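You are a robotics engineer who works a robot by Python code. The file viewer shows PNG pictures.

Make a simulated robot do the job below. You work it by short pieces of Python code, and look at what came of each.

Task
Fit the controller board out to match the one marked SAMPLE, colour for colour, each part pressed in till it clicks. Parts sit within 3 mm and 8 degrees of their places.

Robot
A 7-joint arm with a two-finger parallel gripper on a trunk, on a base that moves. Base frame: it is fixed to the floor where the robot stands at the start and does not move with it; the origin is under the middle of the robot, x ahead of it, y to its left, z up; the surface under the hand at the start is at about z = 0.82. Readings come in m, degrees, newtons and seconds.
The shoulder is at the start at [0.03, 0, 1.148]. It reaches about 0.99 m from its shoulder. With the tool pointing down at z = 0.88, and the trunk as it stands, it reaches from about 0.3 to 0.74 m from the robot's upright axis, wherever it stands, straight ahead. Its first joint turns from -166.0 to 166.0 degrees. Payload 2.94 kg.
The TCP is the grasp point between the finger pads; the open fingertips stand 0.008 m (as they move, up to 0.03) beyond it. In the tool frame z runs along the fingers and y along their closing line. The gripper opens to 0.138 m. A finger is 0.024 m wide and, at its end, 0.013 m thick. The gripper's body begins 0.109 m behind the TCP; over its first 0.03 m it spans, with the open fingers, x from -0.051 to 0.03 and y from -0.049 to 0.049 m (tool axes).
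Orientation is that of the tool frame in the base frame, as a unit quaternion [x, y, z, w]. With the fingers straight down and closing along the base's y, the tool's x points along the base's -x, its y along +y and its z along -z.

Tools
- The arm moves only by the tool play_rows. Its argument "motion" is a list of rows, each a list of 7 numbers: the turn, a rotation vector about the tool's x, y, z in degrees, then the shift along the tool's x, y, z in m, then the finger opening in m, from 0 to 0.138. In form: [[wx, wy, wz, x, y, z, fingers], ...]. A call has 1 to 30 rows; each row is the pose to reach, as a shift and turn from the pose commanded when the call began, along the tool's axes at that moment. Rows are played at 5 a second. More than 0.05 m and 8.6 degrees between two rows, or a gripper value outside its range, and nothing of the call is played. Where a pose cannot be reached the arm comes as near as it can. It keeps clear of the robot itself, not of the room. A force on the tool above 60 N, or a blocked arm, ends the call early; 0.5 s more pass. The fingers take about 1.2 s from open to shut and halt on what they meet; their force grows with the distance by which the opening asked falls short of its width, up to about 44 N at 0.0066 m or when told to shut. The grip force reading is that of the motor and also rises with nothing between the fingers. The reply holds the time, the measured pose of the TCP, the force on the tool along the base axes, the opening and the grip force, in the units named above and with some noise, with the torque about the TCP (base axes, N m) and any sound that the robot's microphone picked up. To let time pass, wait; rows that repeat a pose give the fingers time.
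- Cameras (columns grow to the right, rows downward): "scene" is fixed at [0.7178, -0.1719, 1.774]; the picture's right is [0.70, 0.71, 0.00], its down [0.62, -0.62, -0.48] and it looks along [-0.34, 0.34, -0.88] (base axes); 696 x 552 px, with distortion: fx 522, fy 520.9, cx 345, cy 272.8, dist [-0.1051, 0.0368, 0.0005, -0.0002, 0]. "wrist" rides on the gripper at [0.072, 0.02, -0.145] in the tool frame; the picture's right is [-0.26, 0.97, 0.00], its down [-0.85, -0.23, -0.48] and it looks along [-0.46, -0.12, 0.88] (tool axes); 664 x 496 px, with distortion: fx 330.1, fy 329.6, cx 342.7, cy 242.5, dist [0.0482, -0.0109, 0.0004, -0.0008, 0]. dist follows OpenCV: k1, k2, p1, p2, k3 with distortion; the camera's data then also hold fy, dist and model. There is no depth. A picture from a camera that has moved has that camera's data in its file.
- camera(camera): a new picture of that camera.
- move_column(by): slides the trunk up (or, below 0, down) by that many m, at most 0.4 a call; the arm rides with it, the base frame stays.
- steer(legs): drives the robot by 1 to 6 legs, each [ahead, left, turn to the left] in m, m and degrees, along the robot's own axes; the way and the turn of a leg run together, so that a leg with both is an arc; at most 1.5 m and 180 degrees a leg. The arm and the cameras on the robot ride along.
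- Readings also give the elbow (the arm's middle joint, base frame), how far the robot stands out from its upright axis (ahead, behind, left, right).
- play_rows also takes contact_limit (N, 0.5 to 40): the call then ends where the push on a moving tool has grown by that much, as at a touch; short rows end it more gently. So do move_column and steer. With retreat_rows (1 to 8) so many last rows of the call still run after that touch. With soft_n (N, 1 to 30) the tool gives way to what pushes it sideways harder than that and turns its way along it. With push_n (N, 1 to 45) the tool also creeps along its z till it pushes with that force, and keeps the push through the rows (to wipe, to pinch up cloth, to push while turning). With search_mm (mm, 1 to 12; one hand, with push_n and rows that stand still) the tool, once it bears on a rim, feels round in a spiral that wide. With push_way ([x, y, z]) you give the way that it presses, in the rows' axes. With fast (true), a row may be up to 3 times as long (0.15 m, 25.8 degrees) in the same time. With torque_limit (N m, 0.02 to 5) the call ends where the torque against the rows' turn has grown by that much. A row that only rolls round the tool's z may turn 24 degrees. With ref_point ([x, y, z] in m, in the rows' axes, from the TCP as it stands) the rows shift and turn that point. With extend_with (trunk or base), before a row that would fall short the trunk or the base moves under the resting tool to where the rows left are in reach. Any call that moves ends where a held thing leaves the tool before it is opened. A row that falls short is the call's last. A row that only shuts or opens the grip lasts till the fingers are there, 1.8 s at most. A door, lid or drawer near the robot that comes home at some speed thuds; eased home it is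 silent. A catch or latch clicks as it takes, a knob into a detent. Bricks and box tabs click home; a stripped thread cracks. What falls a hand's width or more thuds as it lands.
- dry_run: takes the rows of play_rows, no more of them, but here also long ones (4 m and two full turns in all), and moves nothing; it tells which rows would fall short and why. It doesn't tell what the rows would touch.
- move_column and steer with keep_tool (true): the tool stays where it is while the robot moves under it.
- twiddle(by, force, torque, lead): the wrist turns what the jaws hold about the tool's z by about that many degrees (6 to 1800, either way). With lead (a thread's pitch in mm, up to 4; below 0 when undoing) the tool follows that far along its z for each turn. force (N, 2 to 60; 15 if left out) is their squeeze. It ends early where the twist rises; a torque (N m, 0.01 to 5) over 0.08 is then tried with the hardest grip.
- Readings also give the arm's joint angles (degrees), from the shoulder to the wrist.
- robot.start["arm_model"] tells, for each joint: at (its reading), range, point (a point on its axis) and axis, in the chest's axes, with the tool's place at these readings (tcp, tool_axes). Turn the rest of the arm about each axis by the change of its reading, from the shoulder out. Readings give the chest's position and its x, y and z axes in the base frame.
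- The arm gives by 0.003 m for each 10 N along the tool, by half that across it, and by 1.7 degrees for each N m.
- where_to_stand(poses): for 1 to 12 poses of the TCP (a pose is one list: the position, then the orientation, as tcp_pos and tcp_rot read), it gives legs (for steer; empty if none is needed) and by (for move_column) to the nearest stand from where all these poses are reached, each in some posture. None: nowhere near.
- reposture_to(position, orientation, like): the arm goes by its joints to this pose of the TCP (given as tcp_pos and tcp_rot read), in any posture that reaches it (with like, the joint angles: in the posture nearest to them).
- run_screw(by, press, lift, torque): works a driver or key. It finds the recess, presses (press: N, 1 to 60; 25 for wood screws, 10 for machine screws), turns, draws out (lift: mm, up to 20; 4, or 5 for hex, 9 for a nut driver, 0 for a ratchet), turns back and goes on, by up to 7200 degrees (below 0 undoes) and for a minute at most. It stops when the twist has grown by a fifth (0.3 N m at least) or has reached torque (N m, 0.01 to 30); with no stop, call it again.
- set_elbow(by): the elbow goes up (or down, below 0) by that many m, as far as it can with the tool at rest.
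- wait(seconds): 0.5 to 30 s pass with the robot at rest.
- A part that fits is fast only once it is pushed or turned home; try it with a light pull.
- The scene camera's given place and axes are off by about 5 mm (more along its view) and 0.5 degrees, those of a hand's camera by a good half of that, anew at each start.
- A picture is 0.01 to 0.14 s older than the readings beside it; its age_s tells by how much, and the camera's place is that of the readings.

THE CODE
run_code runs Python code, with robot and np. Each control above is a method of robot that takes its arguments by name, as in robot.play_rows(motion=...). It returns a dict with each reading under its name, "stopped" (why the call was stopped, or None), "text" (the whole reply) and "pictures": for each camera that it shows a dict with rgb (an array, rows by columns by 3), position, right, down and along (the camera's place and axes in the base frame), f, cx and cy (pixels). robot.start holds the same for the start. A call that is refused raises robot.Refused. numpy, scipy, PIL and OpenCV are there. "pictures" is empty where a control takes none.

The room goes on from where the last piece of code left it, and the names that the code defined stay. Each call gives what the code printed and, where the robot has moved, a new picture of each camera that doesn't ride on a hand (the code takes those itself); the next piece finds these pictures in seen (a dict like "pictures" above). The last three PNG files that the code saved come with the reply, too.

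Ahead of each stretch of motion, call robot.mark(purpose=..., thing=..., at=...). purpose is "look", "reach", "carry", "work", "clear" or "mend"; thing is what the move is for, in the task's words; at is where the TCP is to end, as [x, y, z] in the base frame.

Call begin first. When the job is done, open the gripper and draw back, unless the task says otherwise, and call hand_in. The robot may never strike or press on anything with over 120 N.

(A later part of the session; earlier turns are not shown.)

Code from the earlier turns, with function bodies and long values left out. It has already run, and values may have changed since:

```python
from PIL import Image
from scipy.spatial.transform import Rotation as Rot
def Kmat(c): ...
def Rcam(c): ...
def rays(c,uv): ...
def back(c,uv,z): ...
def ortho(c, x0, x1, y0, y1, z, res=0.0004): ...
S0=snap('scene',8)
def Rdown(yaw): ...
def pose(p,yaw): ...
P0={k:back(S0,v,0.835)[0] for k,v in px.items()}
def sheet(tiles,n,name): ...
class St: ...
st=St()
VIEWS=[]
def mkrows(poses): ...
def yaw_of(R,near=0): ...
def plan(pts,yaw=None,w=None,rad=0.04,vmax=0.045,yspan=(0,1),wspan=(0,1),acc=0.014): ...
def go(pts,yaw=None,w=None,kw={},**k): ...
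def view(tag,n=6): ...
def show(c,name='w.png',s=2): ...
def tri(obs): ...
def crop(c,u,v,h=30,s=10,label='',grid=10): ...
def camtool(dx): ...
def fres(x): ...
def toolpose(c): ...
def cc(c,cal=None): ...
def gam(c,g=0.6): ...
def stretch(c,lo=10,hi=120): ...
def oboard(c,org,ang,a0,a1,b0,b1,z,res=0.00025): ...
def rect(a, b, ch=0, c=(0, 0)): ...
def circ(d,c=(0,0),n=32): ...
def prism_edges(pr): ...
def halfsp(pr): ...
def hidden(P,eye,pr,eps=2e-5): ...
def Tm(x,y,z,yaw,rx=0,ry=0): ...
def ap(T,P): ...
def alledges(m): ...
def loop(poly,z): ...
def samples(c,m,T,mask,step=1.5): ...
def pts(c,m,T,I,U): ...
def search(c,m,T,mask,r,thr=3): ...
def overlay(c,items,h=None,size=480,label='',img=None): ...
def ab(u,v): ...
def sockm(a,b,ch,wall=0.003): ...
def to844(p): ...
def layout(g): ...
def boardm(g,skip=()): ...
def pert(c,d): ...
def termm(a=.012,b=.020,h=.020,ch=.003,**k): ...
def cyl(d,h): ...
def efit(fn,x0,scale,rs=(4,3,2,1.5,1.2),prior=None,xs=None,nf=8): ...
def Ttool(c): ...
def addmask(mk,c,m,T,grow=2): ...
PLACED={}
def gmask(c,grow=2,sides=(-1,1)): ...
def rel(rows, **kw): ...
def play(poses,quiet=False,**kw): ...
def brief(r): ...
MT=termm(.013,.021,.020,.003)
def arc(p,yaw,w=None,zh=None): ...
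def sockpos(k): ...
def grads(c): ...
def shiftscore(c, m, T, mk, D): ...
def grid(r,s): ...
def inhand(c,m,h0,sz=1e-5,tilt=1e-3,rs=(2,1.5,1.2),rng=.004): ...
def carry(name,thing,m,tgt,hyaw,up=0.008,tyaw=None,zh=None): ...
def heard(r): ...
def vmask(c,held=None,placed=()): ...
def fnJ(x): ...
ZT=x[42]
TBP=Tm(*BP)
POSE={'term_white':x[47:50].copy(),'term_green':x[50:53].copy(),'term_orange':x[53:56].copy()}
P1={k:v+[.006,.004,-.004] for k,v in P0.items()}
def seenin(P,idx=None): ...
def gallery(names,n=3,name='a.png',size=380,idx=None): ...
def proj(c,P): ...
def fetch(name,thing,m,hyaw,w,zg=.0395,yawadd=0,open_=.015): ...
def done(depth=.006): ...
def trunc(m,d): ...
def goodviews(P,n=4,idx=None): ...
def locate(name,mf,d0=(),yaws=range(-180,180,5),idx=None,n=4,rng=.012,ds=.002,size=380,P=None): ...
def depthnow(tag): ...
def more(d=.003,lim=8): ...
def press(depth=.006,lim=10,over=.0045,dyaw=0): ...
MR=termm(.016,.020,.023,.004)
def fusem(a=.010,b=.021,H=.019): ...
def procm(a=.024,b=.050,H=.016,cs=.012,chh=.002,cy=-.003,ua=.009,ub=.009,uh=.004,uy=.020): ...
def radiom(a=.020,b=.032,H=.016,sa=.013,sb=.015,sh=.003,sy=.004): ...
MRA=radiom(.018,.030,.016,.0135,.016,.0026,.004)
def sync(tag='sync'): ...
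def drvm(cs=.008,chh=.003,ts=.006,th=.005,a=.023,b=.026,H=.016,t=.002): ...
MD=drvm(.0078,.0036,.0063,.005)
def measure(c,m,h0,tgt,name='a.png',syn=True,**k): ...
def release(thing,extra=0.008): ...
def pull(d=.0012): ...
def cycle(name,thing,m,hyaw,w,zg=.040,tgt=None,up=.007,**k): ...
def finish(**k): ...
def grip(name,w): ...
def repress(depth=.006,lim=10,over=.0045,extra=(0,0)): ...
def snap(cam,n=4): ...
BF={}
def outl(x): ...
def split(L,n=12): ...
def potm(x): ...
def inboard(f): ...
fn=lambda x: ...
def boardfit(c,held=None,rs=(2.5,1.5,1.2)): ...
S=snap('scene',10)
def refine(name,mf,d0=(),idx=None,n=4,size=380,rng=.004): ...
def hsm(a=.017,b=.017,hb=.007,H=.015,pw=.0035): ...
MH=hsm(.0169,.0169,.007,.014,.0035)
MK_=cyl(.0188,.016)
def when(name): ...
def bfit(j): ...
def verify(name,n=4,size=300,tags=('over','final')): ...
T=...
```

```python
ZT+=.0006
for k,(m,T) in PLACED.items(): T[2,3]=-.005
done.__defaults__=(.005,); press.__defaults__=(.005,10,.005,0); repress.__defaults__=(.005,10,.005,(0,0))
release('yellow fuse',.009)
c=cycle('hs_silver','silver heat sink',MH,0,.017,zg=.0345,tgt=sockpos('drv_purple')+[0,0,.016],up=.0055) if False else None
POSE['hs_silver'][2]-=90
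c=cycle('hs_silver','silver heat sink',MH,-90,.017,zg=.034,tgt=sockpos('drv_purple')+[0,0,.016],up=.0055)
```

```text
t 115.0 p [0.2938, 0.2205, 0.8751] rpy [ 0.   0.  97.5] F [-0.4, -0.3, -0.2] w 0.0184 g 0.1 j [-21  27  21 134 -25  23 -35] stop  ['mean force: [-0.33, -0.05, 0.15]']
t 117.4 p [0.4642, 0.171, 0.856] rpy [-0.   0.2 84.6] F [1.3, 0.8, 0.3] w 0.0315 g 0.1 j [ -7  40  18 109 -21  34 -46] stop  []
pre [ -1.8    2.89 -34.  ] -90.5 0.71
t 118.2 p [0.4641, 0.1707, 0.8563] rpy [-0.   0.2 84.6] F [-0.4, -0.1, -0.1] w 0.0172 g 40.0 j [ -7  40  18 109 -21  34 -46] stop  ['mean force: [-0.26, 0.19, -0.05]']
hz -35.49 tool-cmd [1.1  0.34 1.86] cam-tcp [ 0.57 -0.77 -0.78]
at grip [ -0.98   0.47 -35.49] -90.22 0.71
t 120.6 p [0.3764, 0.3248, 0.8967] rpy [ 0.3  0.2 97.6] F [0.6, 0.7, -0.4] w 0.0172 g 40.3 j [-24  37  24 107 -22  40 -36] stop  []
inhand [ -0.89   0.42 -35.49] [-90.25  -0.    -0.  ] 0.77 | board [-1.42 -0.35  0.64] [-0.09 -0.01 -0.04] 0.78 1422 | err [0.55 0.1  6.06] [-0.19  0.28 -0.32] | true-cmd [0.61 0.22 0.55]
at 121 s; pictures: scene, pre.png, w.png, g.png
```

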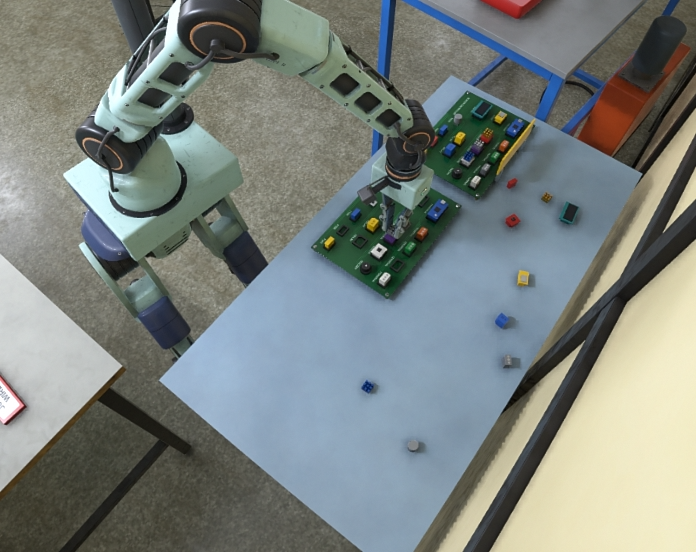

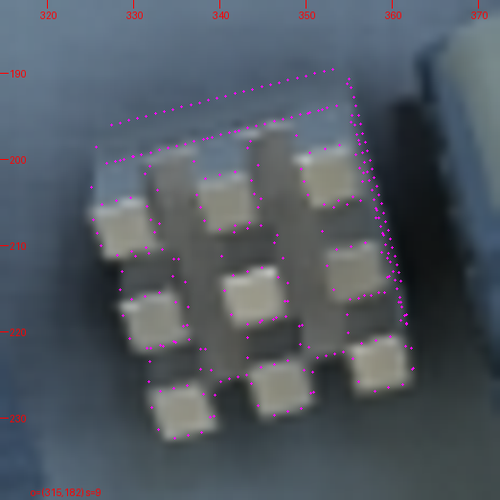

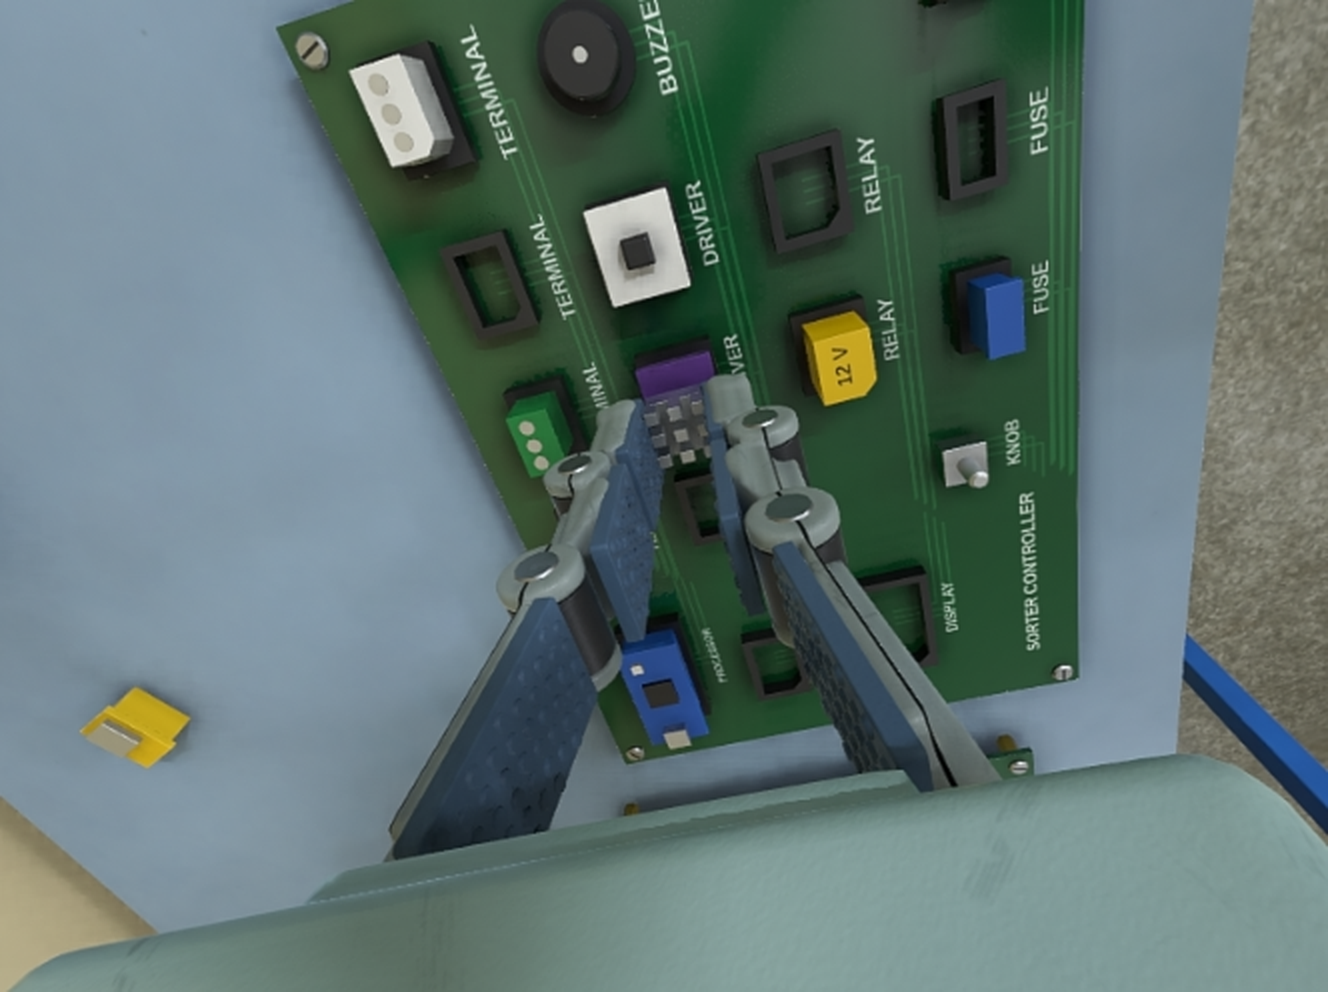

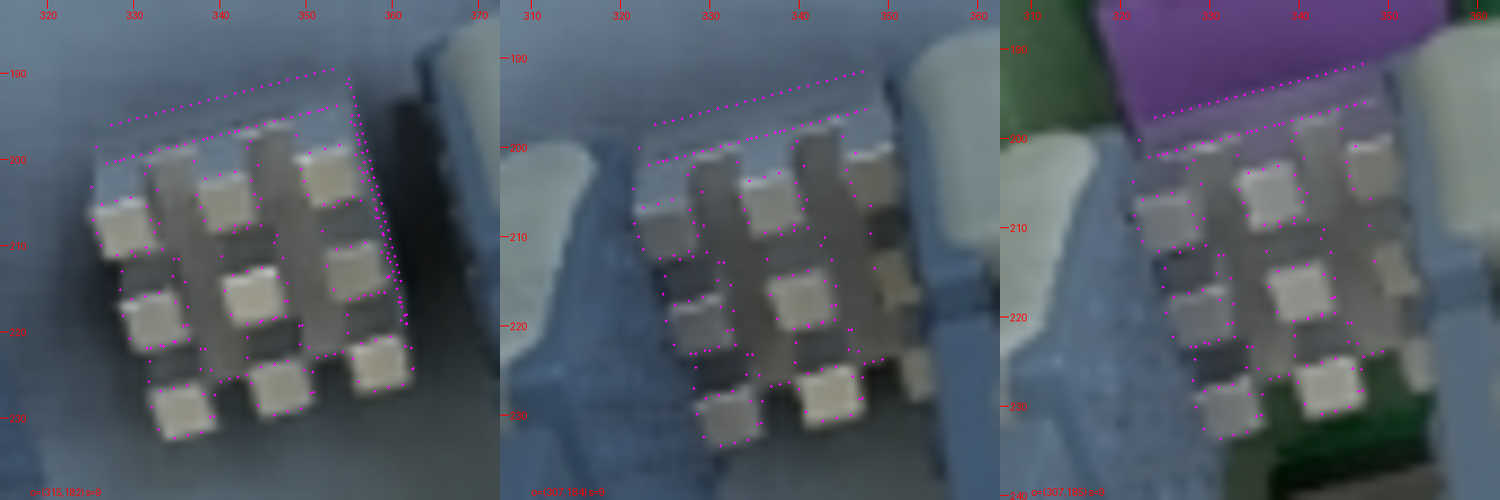

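```python
finish()
```

```text
t 122.6 p [0.376, 0.3234, 0.888] rpy [ 0.4  0.2 97.5] F [-1.6, -1.7, 0.9] w 0.0172 g 39.3 j [-25  38  23 108 -23  39 -36] stop stopped in row 7: the force on the tool changed by as much as was asked; the commanded pose now lies on the ro ['heard: snap']
now [-0.22 -0.72 -3.16] 0.79
t 123.2 p [0.3758, 0.3232, 0.888] rpy [ 0.2 -0.  97.5] F [0.2, 0.0, -1.9] w 0.0172 g 39.8 j [-25  38  23 108 -23  39 -36] stop  ['mean force: [-0.57, -0.45, -2.36]']
HELD 0.0
at 123 s; pictures: scene, a.png
```

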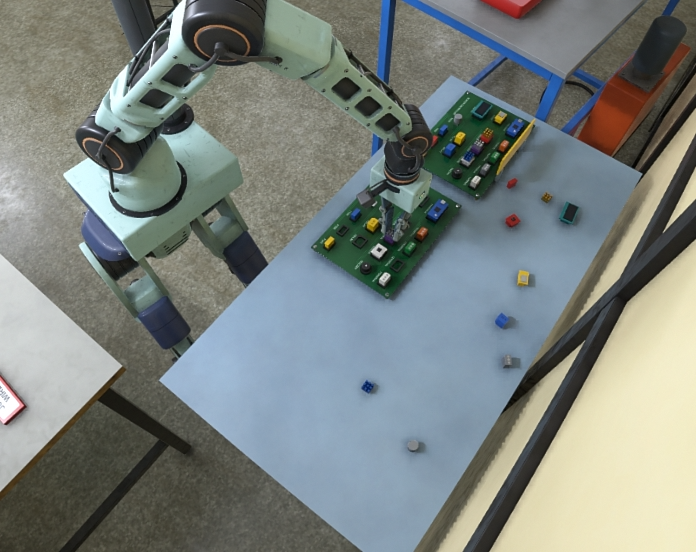

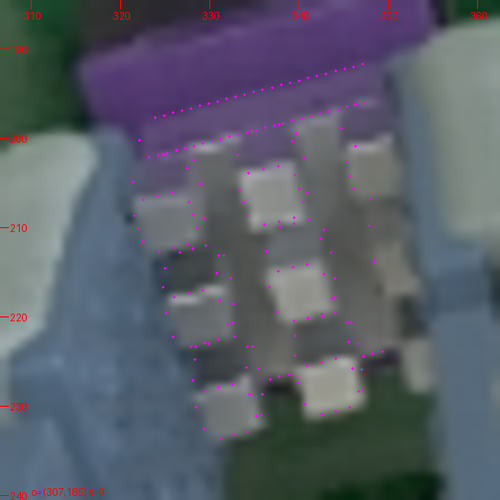

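```python
done(); release('silver heat sink')
c=cycle('hs_blue','blue heat sink',MH,-90,.017,zg=.0335,tgt=sockpos('drv_white')+[0,0,.016],up=.005)
```

```text
t 123.9 p [0.3749, 0.3241, 0.8878] rpy [ 0.2 -0.  97.5] F [-0.1, 0.0, 0.4] w 0.0252 g 0.1 j [-25  38  23 108 -23  39 -36] stop  ['mean force: [-0.19, -0.47, -0.91]']
t 127.0 p [0.559, 0.0555, 0.8532] rpy [ -0.2   0.  100.1] F [0.6, 0.6, -0.5] w 0.0311 g 0.1 j [  9  48  21  94 -23  42 -77] stop  []
pre [  0.98  -0.9  -33.5 ] -90.0 0.74
t 127.7 p [0.5603, 0.0578, 0.8513] rpy [ -0.2   0.  100.1] F [0.0, -0.9, 0.5] w 0.0172 g 42.5 j [  9  48  21  94 -23  42 -77] stop  ['mean force: [-0.11, 0.15, 0.03]']
hz -32.94 tool-cmd [-0.92  0.03 -0.69] cam-tcp [ 1.02 -0.81  2.25]
at grip [  0.15   0.31 -32.94] -90.46 0.72
t 130.5 p [0.3813, 0.2765, 0.8936] rpy [ 0.   0.  97.5] F [0.0, -1.3, 0.5] w 0.0172 g 42.0 j [-19  35  23 113 -22  37 -40] stop  []
inhand [  0.16   0.35 -32.95] [-90.48  -0.     0.  ] 0.69 | board [-0.08 -0.28  0.4 ] [-0.04  0.06 -0.03] 0.82 1150 | err [-0.31 -1.01  4.62] [-0.09  0.06 -0.66] | true-cmd [-0.13 -1.05 -0.38]
at 131 s; pictures: scene, pre.png, w.png, g.png
```

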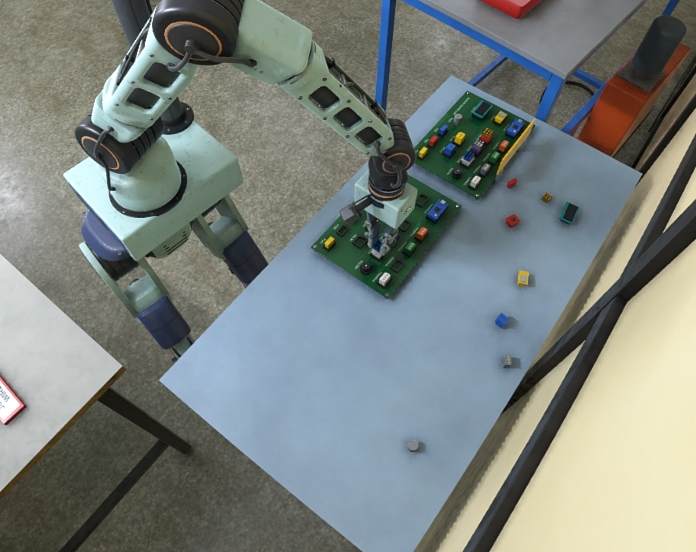

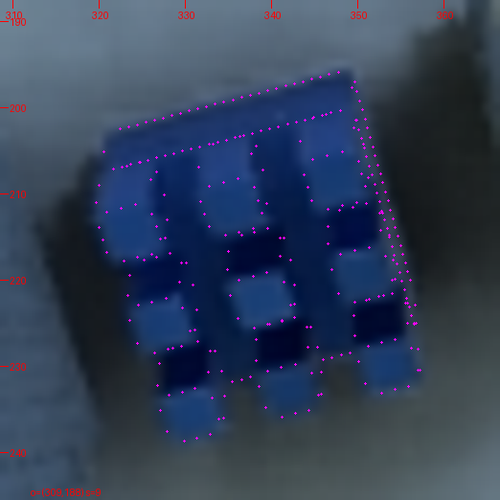

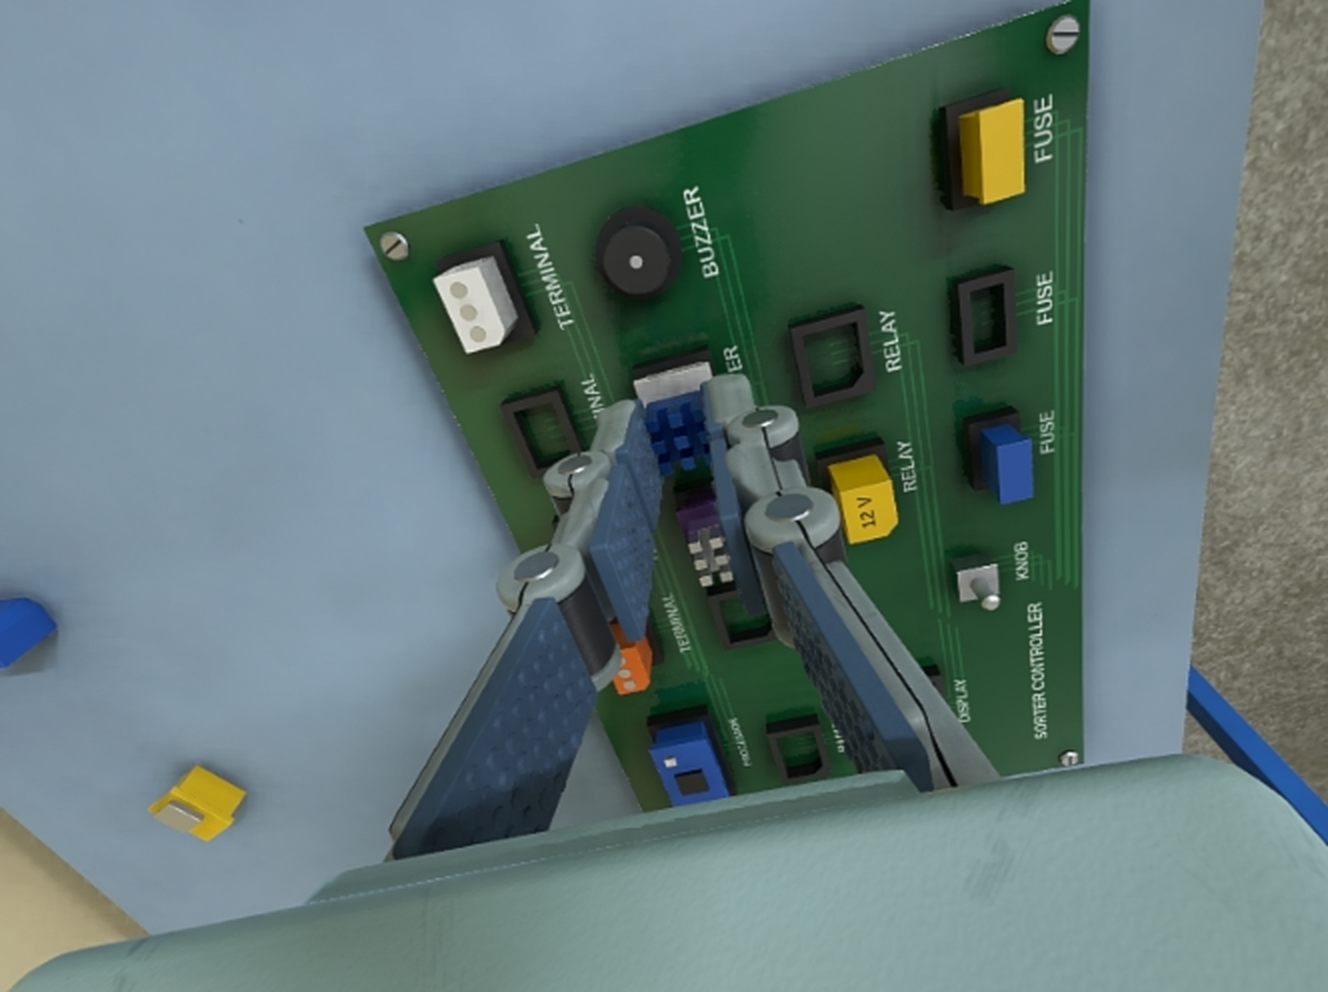

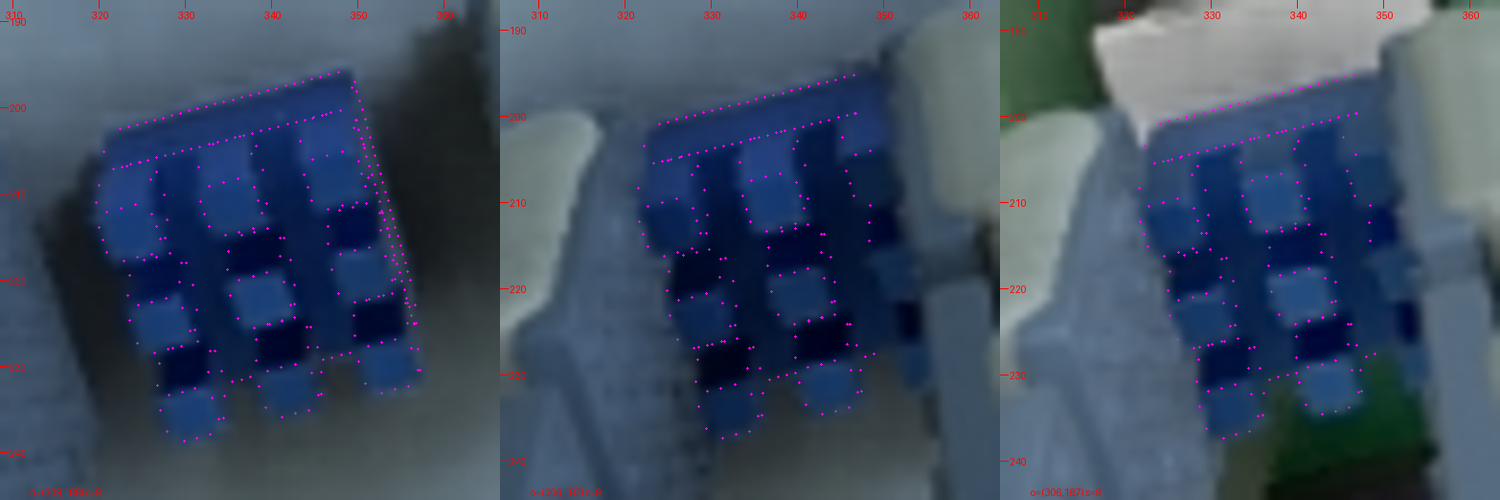

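```python
h=st.h.copy(); h[2]-=.0006; st.e,st.ang,st.h=measure(c,MH,h,st.cur[3]); ZT-=.0003
finish(dyaw=.3)
```

```text
inhand [  0.39   0.27 -33.55] [-90.48  -0.     0.  ] 0.7 | board [-0.08 -0.28  0.4 ] [-0.04  0.06 -0.03] 0.82 1150 | err [-0.23 -0.78  4.02] [-0.09  0.06 -0.65] | true-cmd [0. 0. 0.]
t 132.4 p [0.3818, 0.2767, 0.8847] rpy [ 0.  0. 98.] F [-1.0, -2.0, 0.9] w 0.0172 g 41.6 j [-20  36  23 113 -23  36 -40] stop stopped in row 6: the force on the tool changed by as much as was asked; the commanded pose now lies on the ro ['heard: snap']
now [ 0.08 -0.19 -4.09] 0.82
t 133.1 p [0.3818, 0.2767, 0.8847] rpy [ 0.1  0.1 98. ] F [-1.6, -1.0, -2.8] w 0.0172 g 42.2 j [-20  36  23 113 -23  36 -40] stop  ['mean force: [-1.62, -1.89, -1.91]']
HELD 0.0
at 133 s; pictures: scene, a.png
```

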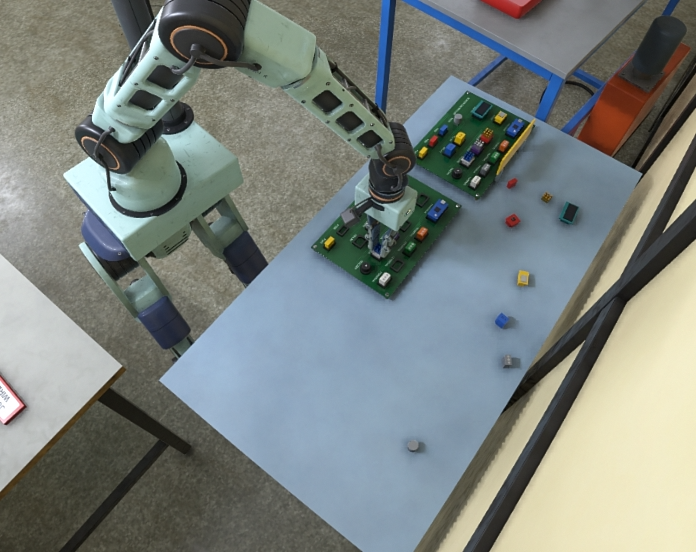

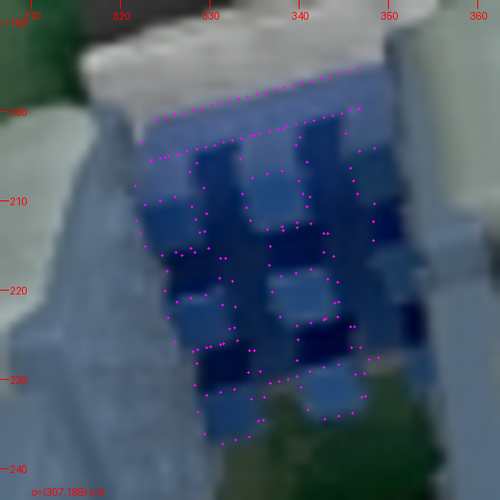

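```python
done(); release('blue heat sink')
POSE['knob'][2]=-40
c=cycle('knob','grey knob',MK_,-90,.019,zg=.035,tgt=np.array([-.085,.143,.014]),up=.0055)
```

```text
t 133.7 p [0.3825, 0.2778, 0.885] rpy [ 0.1  0.1 98. ] F [0.1, -0.4, 0.4] w 0.0251 g 0.0 j [-20  36  23 113 -23  36 -40] stop  ['mean force: [-0.59, -1.12, -1.15]']
t 137.1 p [0.6929, 0.0367, 0.8547] rpy [-0.1 -0.2 50.3] F [-0.2, -0.2, -0.2] w 0.0342 g 0.0 j [  2  66  11  54 -12  61 -42] stop  []
pre [ -1.59  -0.8  -35.  ] -90.0 0.62
t 138.1 p [0.6929, 0.0368, 0.8549] rpy [-0.  -0.4 49.8] F [-0.2, -0.4, 0.2] w 0.0187 g 39.3 j [  2  66  11  54 -12  61 -41] stop  ['mean force: [0.0, 0.13, -0.04]']
hz -35.4 tool-cmd [0.27 1.18 0.51] cam-tcp [ 0.07 -1.03  0.55]
at grip [ -1.55   0.46 -35.4 ] -90.04 0.59
t 142.1 p [0.285, 0.3649, 0.8941] rpy [ 0.2 -0.  97.7] F [-0.2, 1.1, -0.3] w 0.0187 g 39.9 j [-35  34  24 114 -23  37 -24] stop  []
inhand [ -1.5   1.  -35.4] [-90.  -0.   0.] 0.59 | board [0.07 1.09 0.44] [0.1  0.14 0.03] 0.79 1496 | err [0.61 1.28 5.31] [-0.08  0.16  0.09] | true-cmd [ 1.09  1.3  -0.2 ]
at 142 s; pictures: scene, pre.png, w.png, g.png
```

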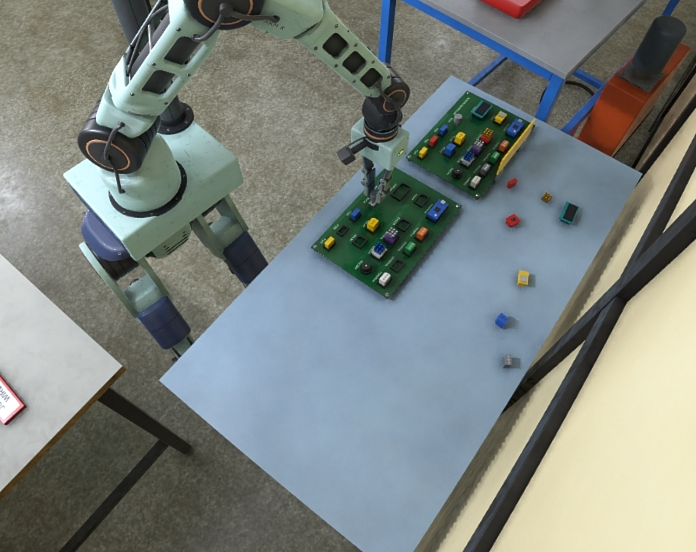

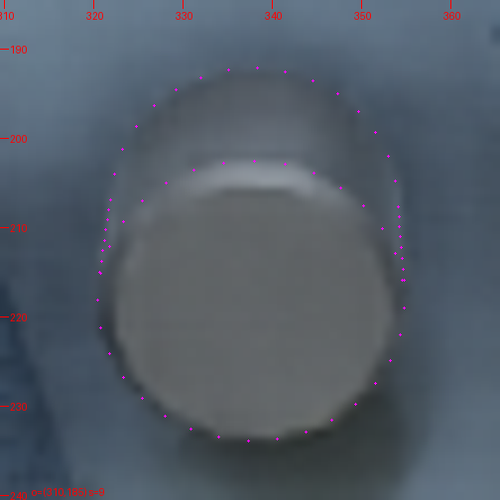

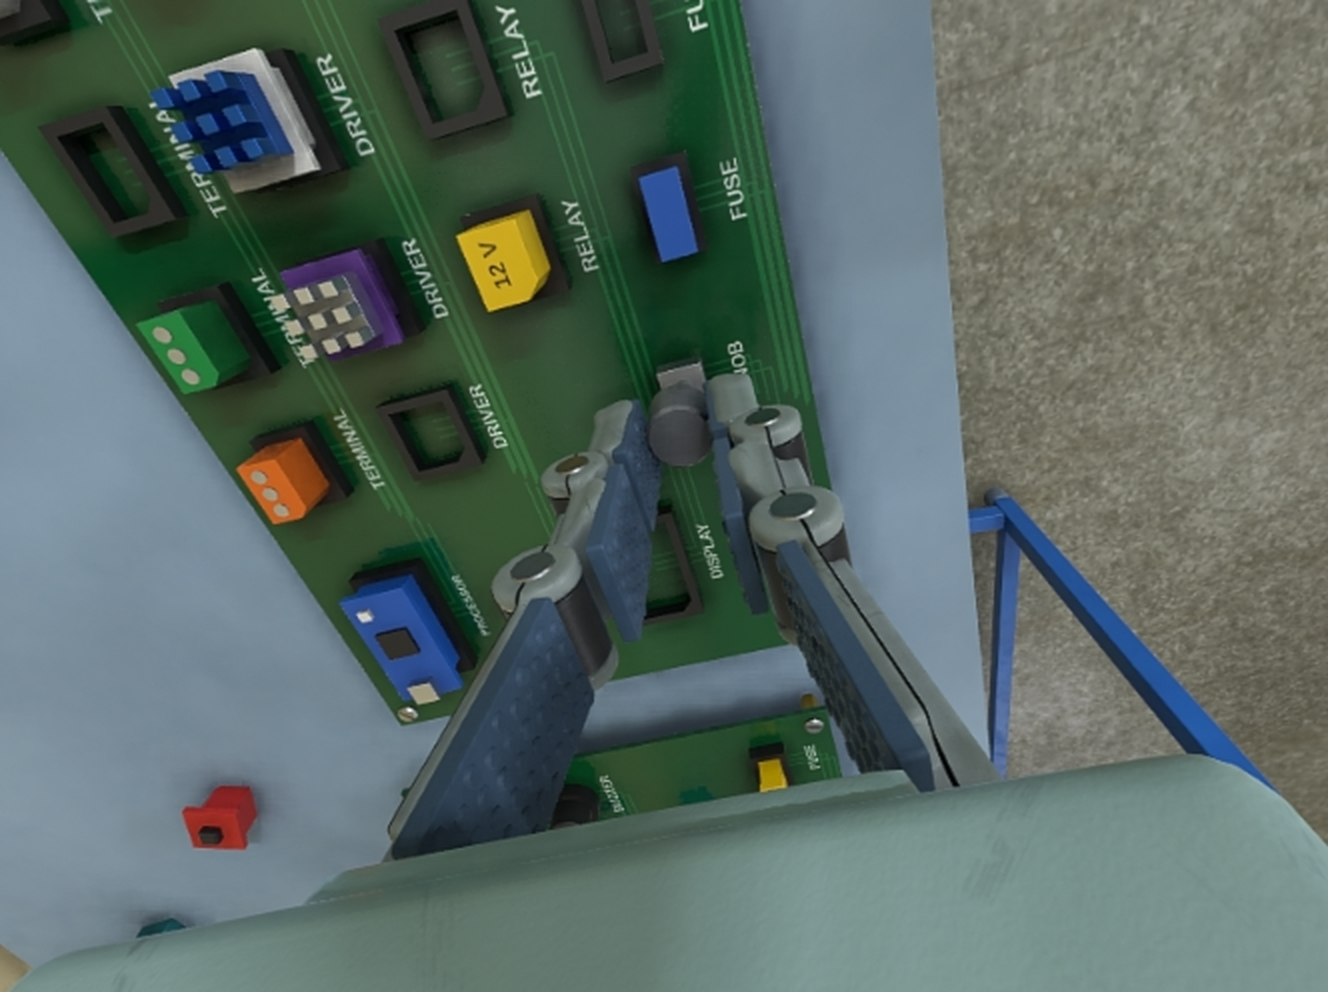

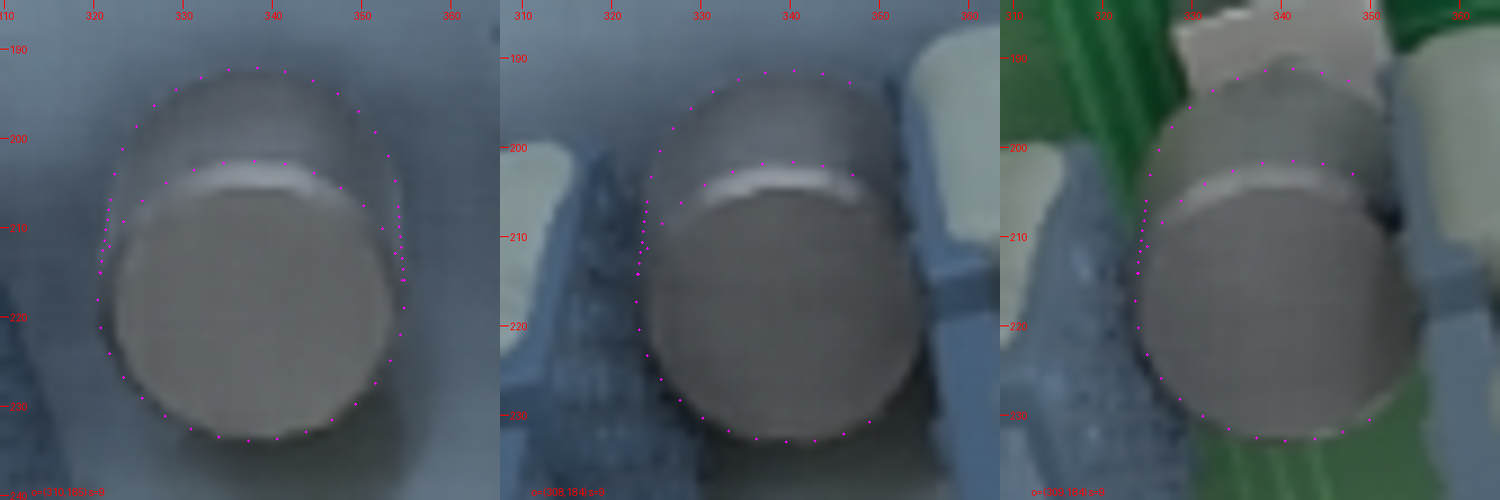

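```python
d=np.array([-.00145,.0003,st.h[2]])-st.h[:3]; st.e=st.e+Rot.from_euler('z',st.yaw,degrees=True).apply(d); st.h[:3]+=d; print(st.e)
finish(depth=.0105)
```

```text
[0.00111933 0.00149508 0.00530928]
t 144.6 p [0.2836, 0.3642, 0.8767] rpy [-0.2 -0.2 98. ] F [1.9, 1.2, 0.8] w 0.0187 g 39.1 j [-36  36  23 115 -24  34 -22] stop stopped in row 9: the force on the tool changed by as much as was asked; the commanded pose now lies on the ro ['heard: snap']
now [ -0.09  -0.11 -11.21] 0.79
t 145.2 p [0.2836, 0.3642, 0.8767] rpy [-0.3 -0.4 97.9] F [3.2, 2.3, -2.4] w 0.0187 g 39.6 j [-36  36  23 115 -24  34 -22] stop  ['mean force: [2.95, 1.78, -1.91]']
HELD 0.0
at 145 s; pictures: scene, a.png
```

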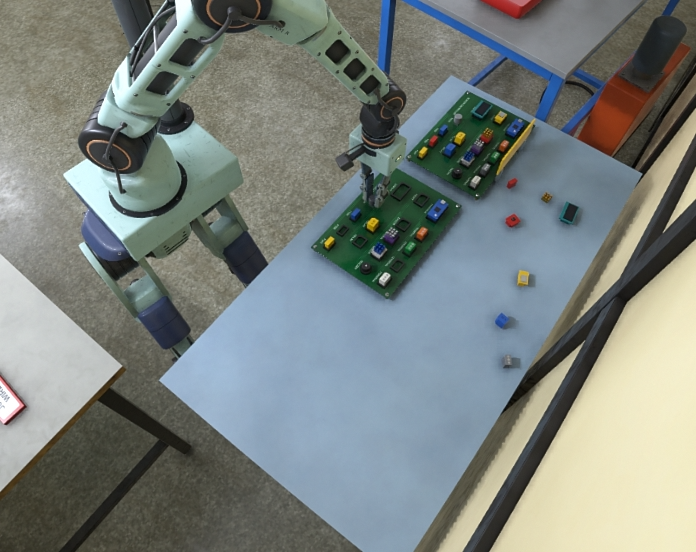

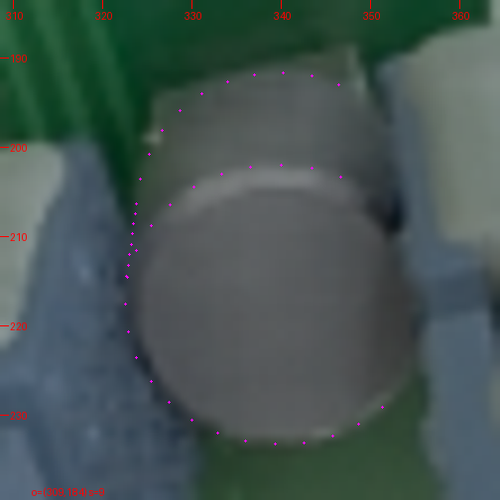

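```python
done(.0115)
S1=snap('scene',6)
print(back(S0,(376,152),0.0))
sheet([crop(S0,150,290,75,5),crop(gam(VIEWS[7]),570,330,94,4).resize((750,750)),crop(S1,225,240,75,5),crop(gam(VIEWS[32]),100,350,107,4).resize((750,750))],2,'b.png')
def dispm(a=.028,b=.048,H=.016,sa=.018,sb=.040,sh=.002,sx=.002):
    return dict(prisms=[(rect(.020,.040,.004),0,H-.002),(rect(a,b),H-.002,H),(rect(sa,sb,0,(sx,0)),H,H+sh)])
for k in('drv_red','fuse_red','hs_gold','display','term_grey'): P1[k]=P0[k]+[.009,.008,-.004]
T=locate('drv_red',lambda:MD)+locate('term_grey',lambda:MT)+locate('relay_blue',lambda:MR,rng=.004)[:2]+locate('radio',lambda:MRA,rng=.004)[:2]; sheet(T,4,'c.png')
```

```text
[[-0.30607626  1.03851812  0.        ]]
drv_red [23, 39, 64] score 79.1 [(73.1, -15)] pose [0.531 0.553] 165.4 dims [] good 0.64
term_grey [51, 0] score 31.5 [(30.4, 45)] pose [0.7154 0.2791] -137.9 dims [] good 0.68
relay_blue [36, 10] score 59.8 [(51.2, -90)] pose [0.6579 0.3391] 89.8 dims [] good 0.85
radio [41, 18, 54, 59] score 166.2 [(133.1, 40)] pose [0.6321 0.4494] -148.1 dims [] good 0.81
at 145 s; pictures: b.png, c.png
```

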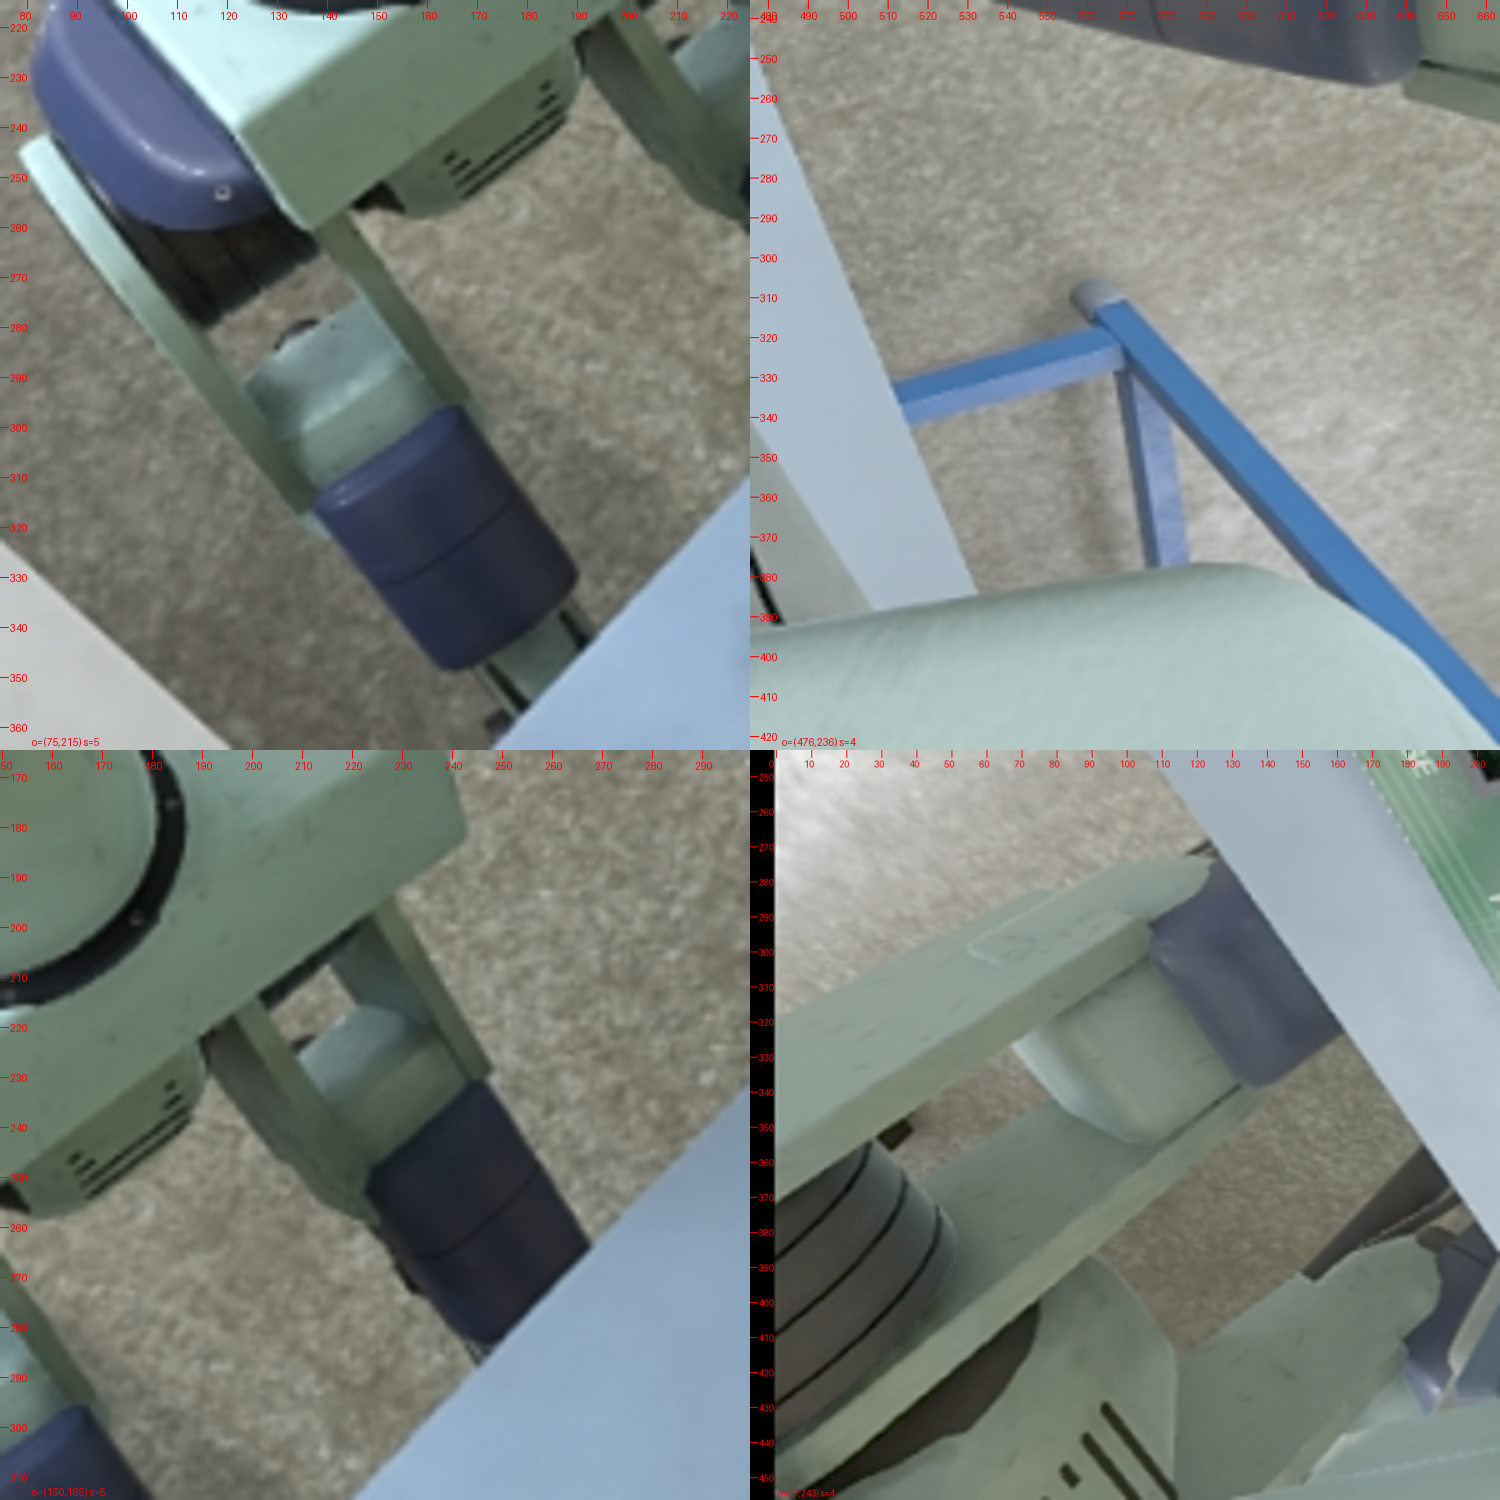

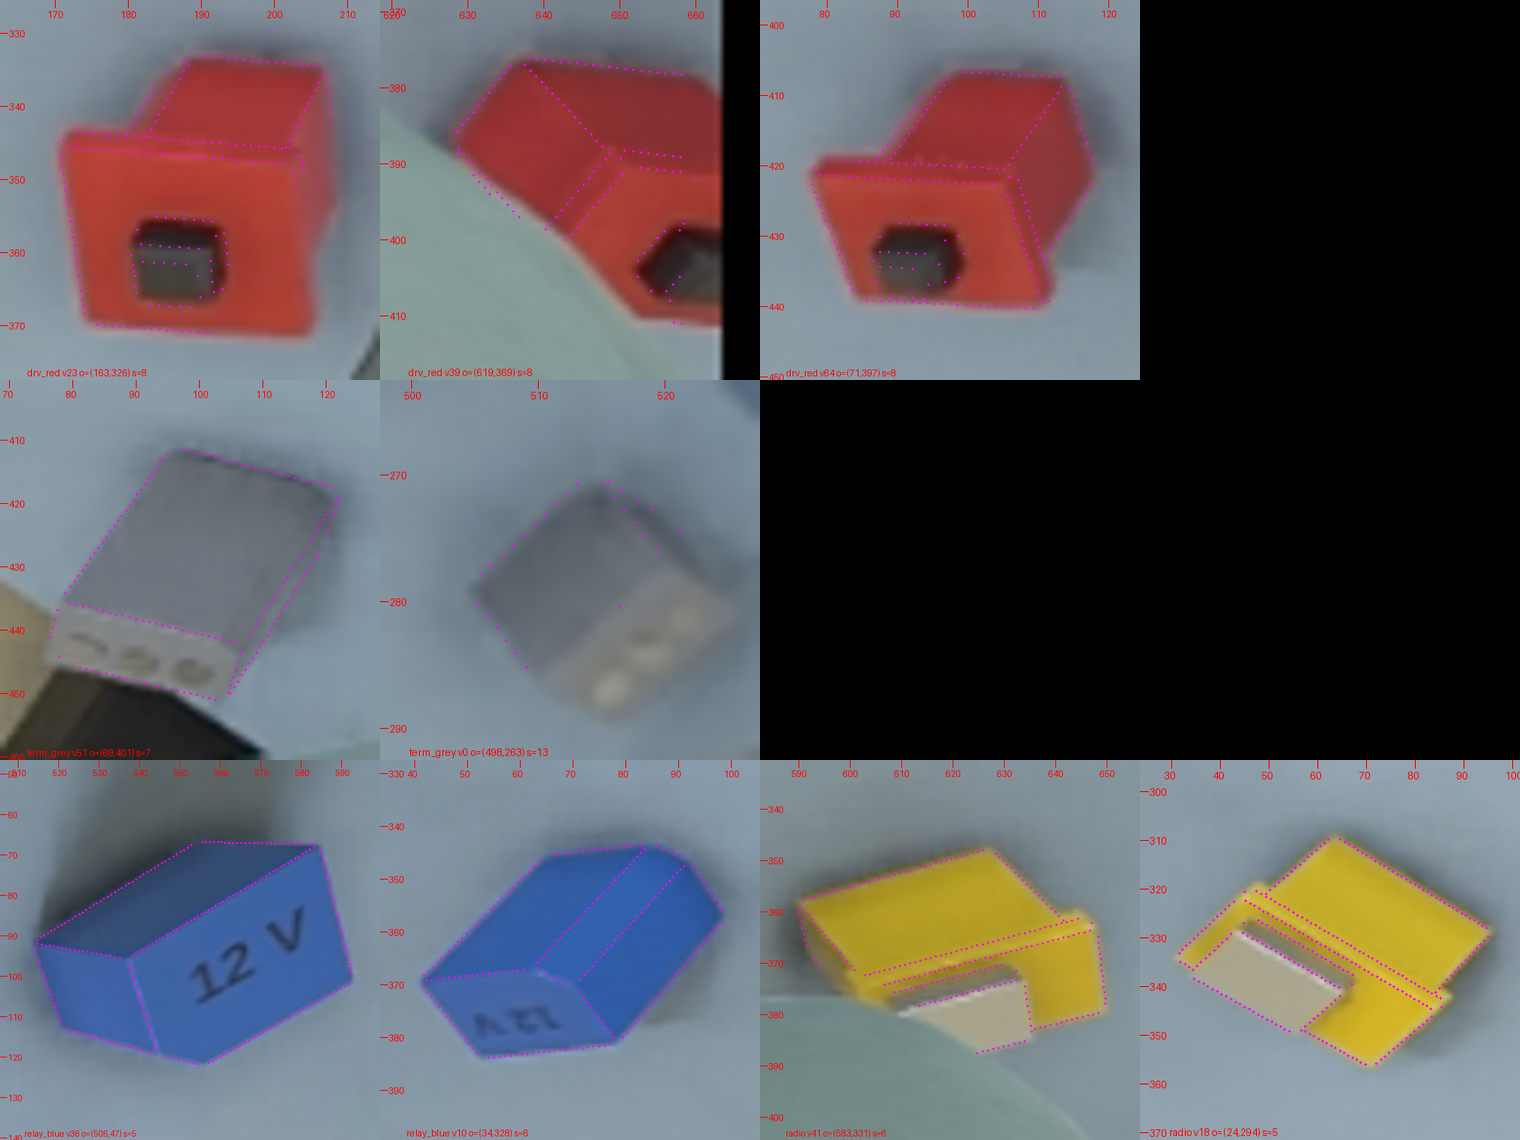

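```python
Sc=dict(S0); Sc['position']=S0['position']+[.005,.005,0]
print(tri([(Sc,(245,230.5)),(cc(VIEWS[32]),(107,296)),(cc(VIEWS[7]),(640,253))]))
print(tri([(Sc,(223,252)),(cc(VIEWS[32]),(137,338))]))
def onplane(c,uv,y):
    d=rays(c,uv); p=c['position']; return p+d*((y-p[1])/d[:,1])[:,None]
X=tri([(Sc,(245,230.5)),(cc(VIEWS[32]),(107,296)),(cc(VIEWS[7]),(640,253))])[0]
print('left thigh outer',onplane(cc(VIEWS[7]),[(640,253),(580,248),(530,233),(460,215)],X[1]).round(3))
print('right thigh outer',onplane(Sc,[(138,315),(163,348)],-X[1]).round(3))
print('chest corners',back(S0,[(122,241),(238,158)],1.0).round(3))
```

```text
(array([0.03628059, 0.16427771, 0.67163425]), [array([1.7, 0.3]), array([-0.7,  1. ]), array([ 2.4, -2.1])])
(array([0.04011   , 0.08368362, 0.66653502]), [array([0., 0.]), array([-0.1,  0. ])])
left thigh outer [[0.04  0.164 0.674]
 [0.081 0.164 0.637]
 [0.11  0.164 0.575]
 [0.174 0.164 0.459]]
right thigh outer [[ 3.022 -0.164  5.464]
 [ 0.974 -0.164  2.253]]
chest corners [[ 0.093 -0.112  1.   ]
 [ 0.093  0.156  1.   ]]
at 145 s; pictures: none, as the robot has not moved
```

```python
release('grey knob')
q=POSE['relay_blue']; robot.mark(purpose='reach',thing='blue relay',at=[float(q[0]),float(q[1]),0.861])
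arc([0.44,0.355,0.94],94,0.035,zh=0.94)
c=view('before step'); b,ib,fb=boardfit(c); print((b[:3]*1000).round(2),b[3:].round(2),ib['good'])
r=robot.steer(legs=[[0.015,0.357,7.7]],keep_tool=True); st.last=r; print(r['text'])
c=view('after step'); show(c); print(toolpose(c)[0]-st.p)
b,ib,fb=boardfit(c); print((b[:3]*1000).round(2),b[3:].round(2),ib['good'])
```

```text
t 145.8 p [0.2831, 0.3615, 0.8792] rpy [ 0.   0.  97.7] F [-0.9, -0.1, 0.1] w 0.0268 g 0.1 j [-36  36  23 115 -24  34 -22] stop  ['mean force: [1.19, 0.4, -0.58]']
t 148.0 p [0.4391, 0.3548, 0.9402] rpy [ 0.   0.2 94.1] F [0.2, -0.3, 0.3] w 0.0352 g 0.0 j [-24  41  24  91 -20  52 -39] stop  []
[ 0.25  1.1  -0.3 ] [ 0.03 -0.01 -0.  ] 0.83
time: 155.8
tcp_pos: [0.439, 0.3553, 0.9399]
tcp_rot: [0.731, -0.682, -0.001, -0.001]
force: [-0.1, 0.1, 0.8]
ft_torque: [0.01, 0.03, 0.0]
width: 0.0352
grip_force: 0.1
joint angles: [26.2, 24.6, 20.4, 118.2, -13.1, 39.3, -83.8]
elbow: [0.1924, 0.3181, 1.4604]
trunk travel left (down, up): [-0.369, 0.085]
robot x, y, heading: [-0.0105, 0.3575, 7.7]
stands out: [0.493, 0.283, 0.283, 0.283]
chest position: [-0.009, 0.3602, 1.1491]
chest axes: [[0.9914, 0.1312, -0.0001], [-0.1312, 0.9914, 0.0002], [0.0001, -0.0002, 1.0]]
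[-0.00030929 -0.00134998  0.00110114]
[ 0.65 -0.93  0.55] [ 0.   -0.11  0.02] 0.83
at 156 s; pictures: scene, w.png
```

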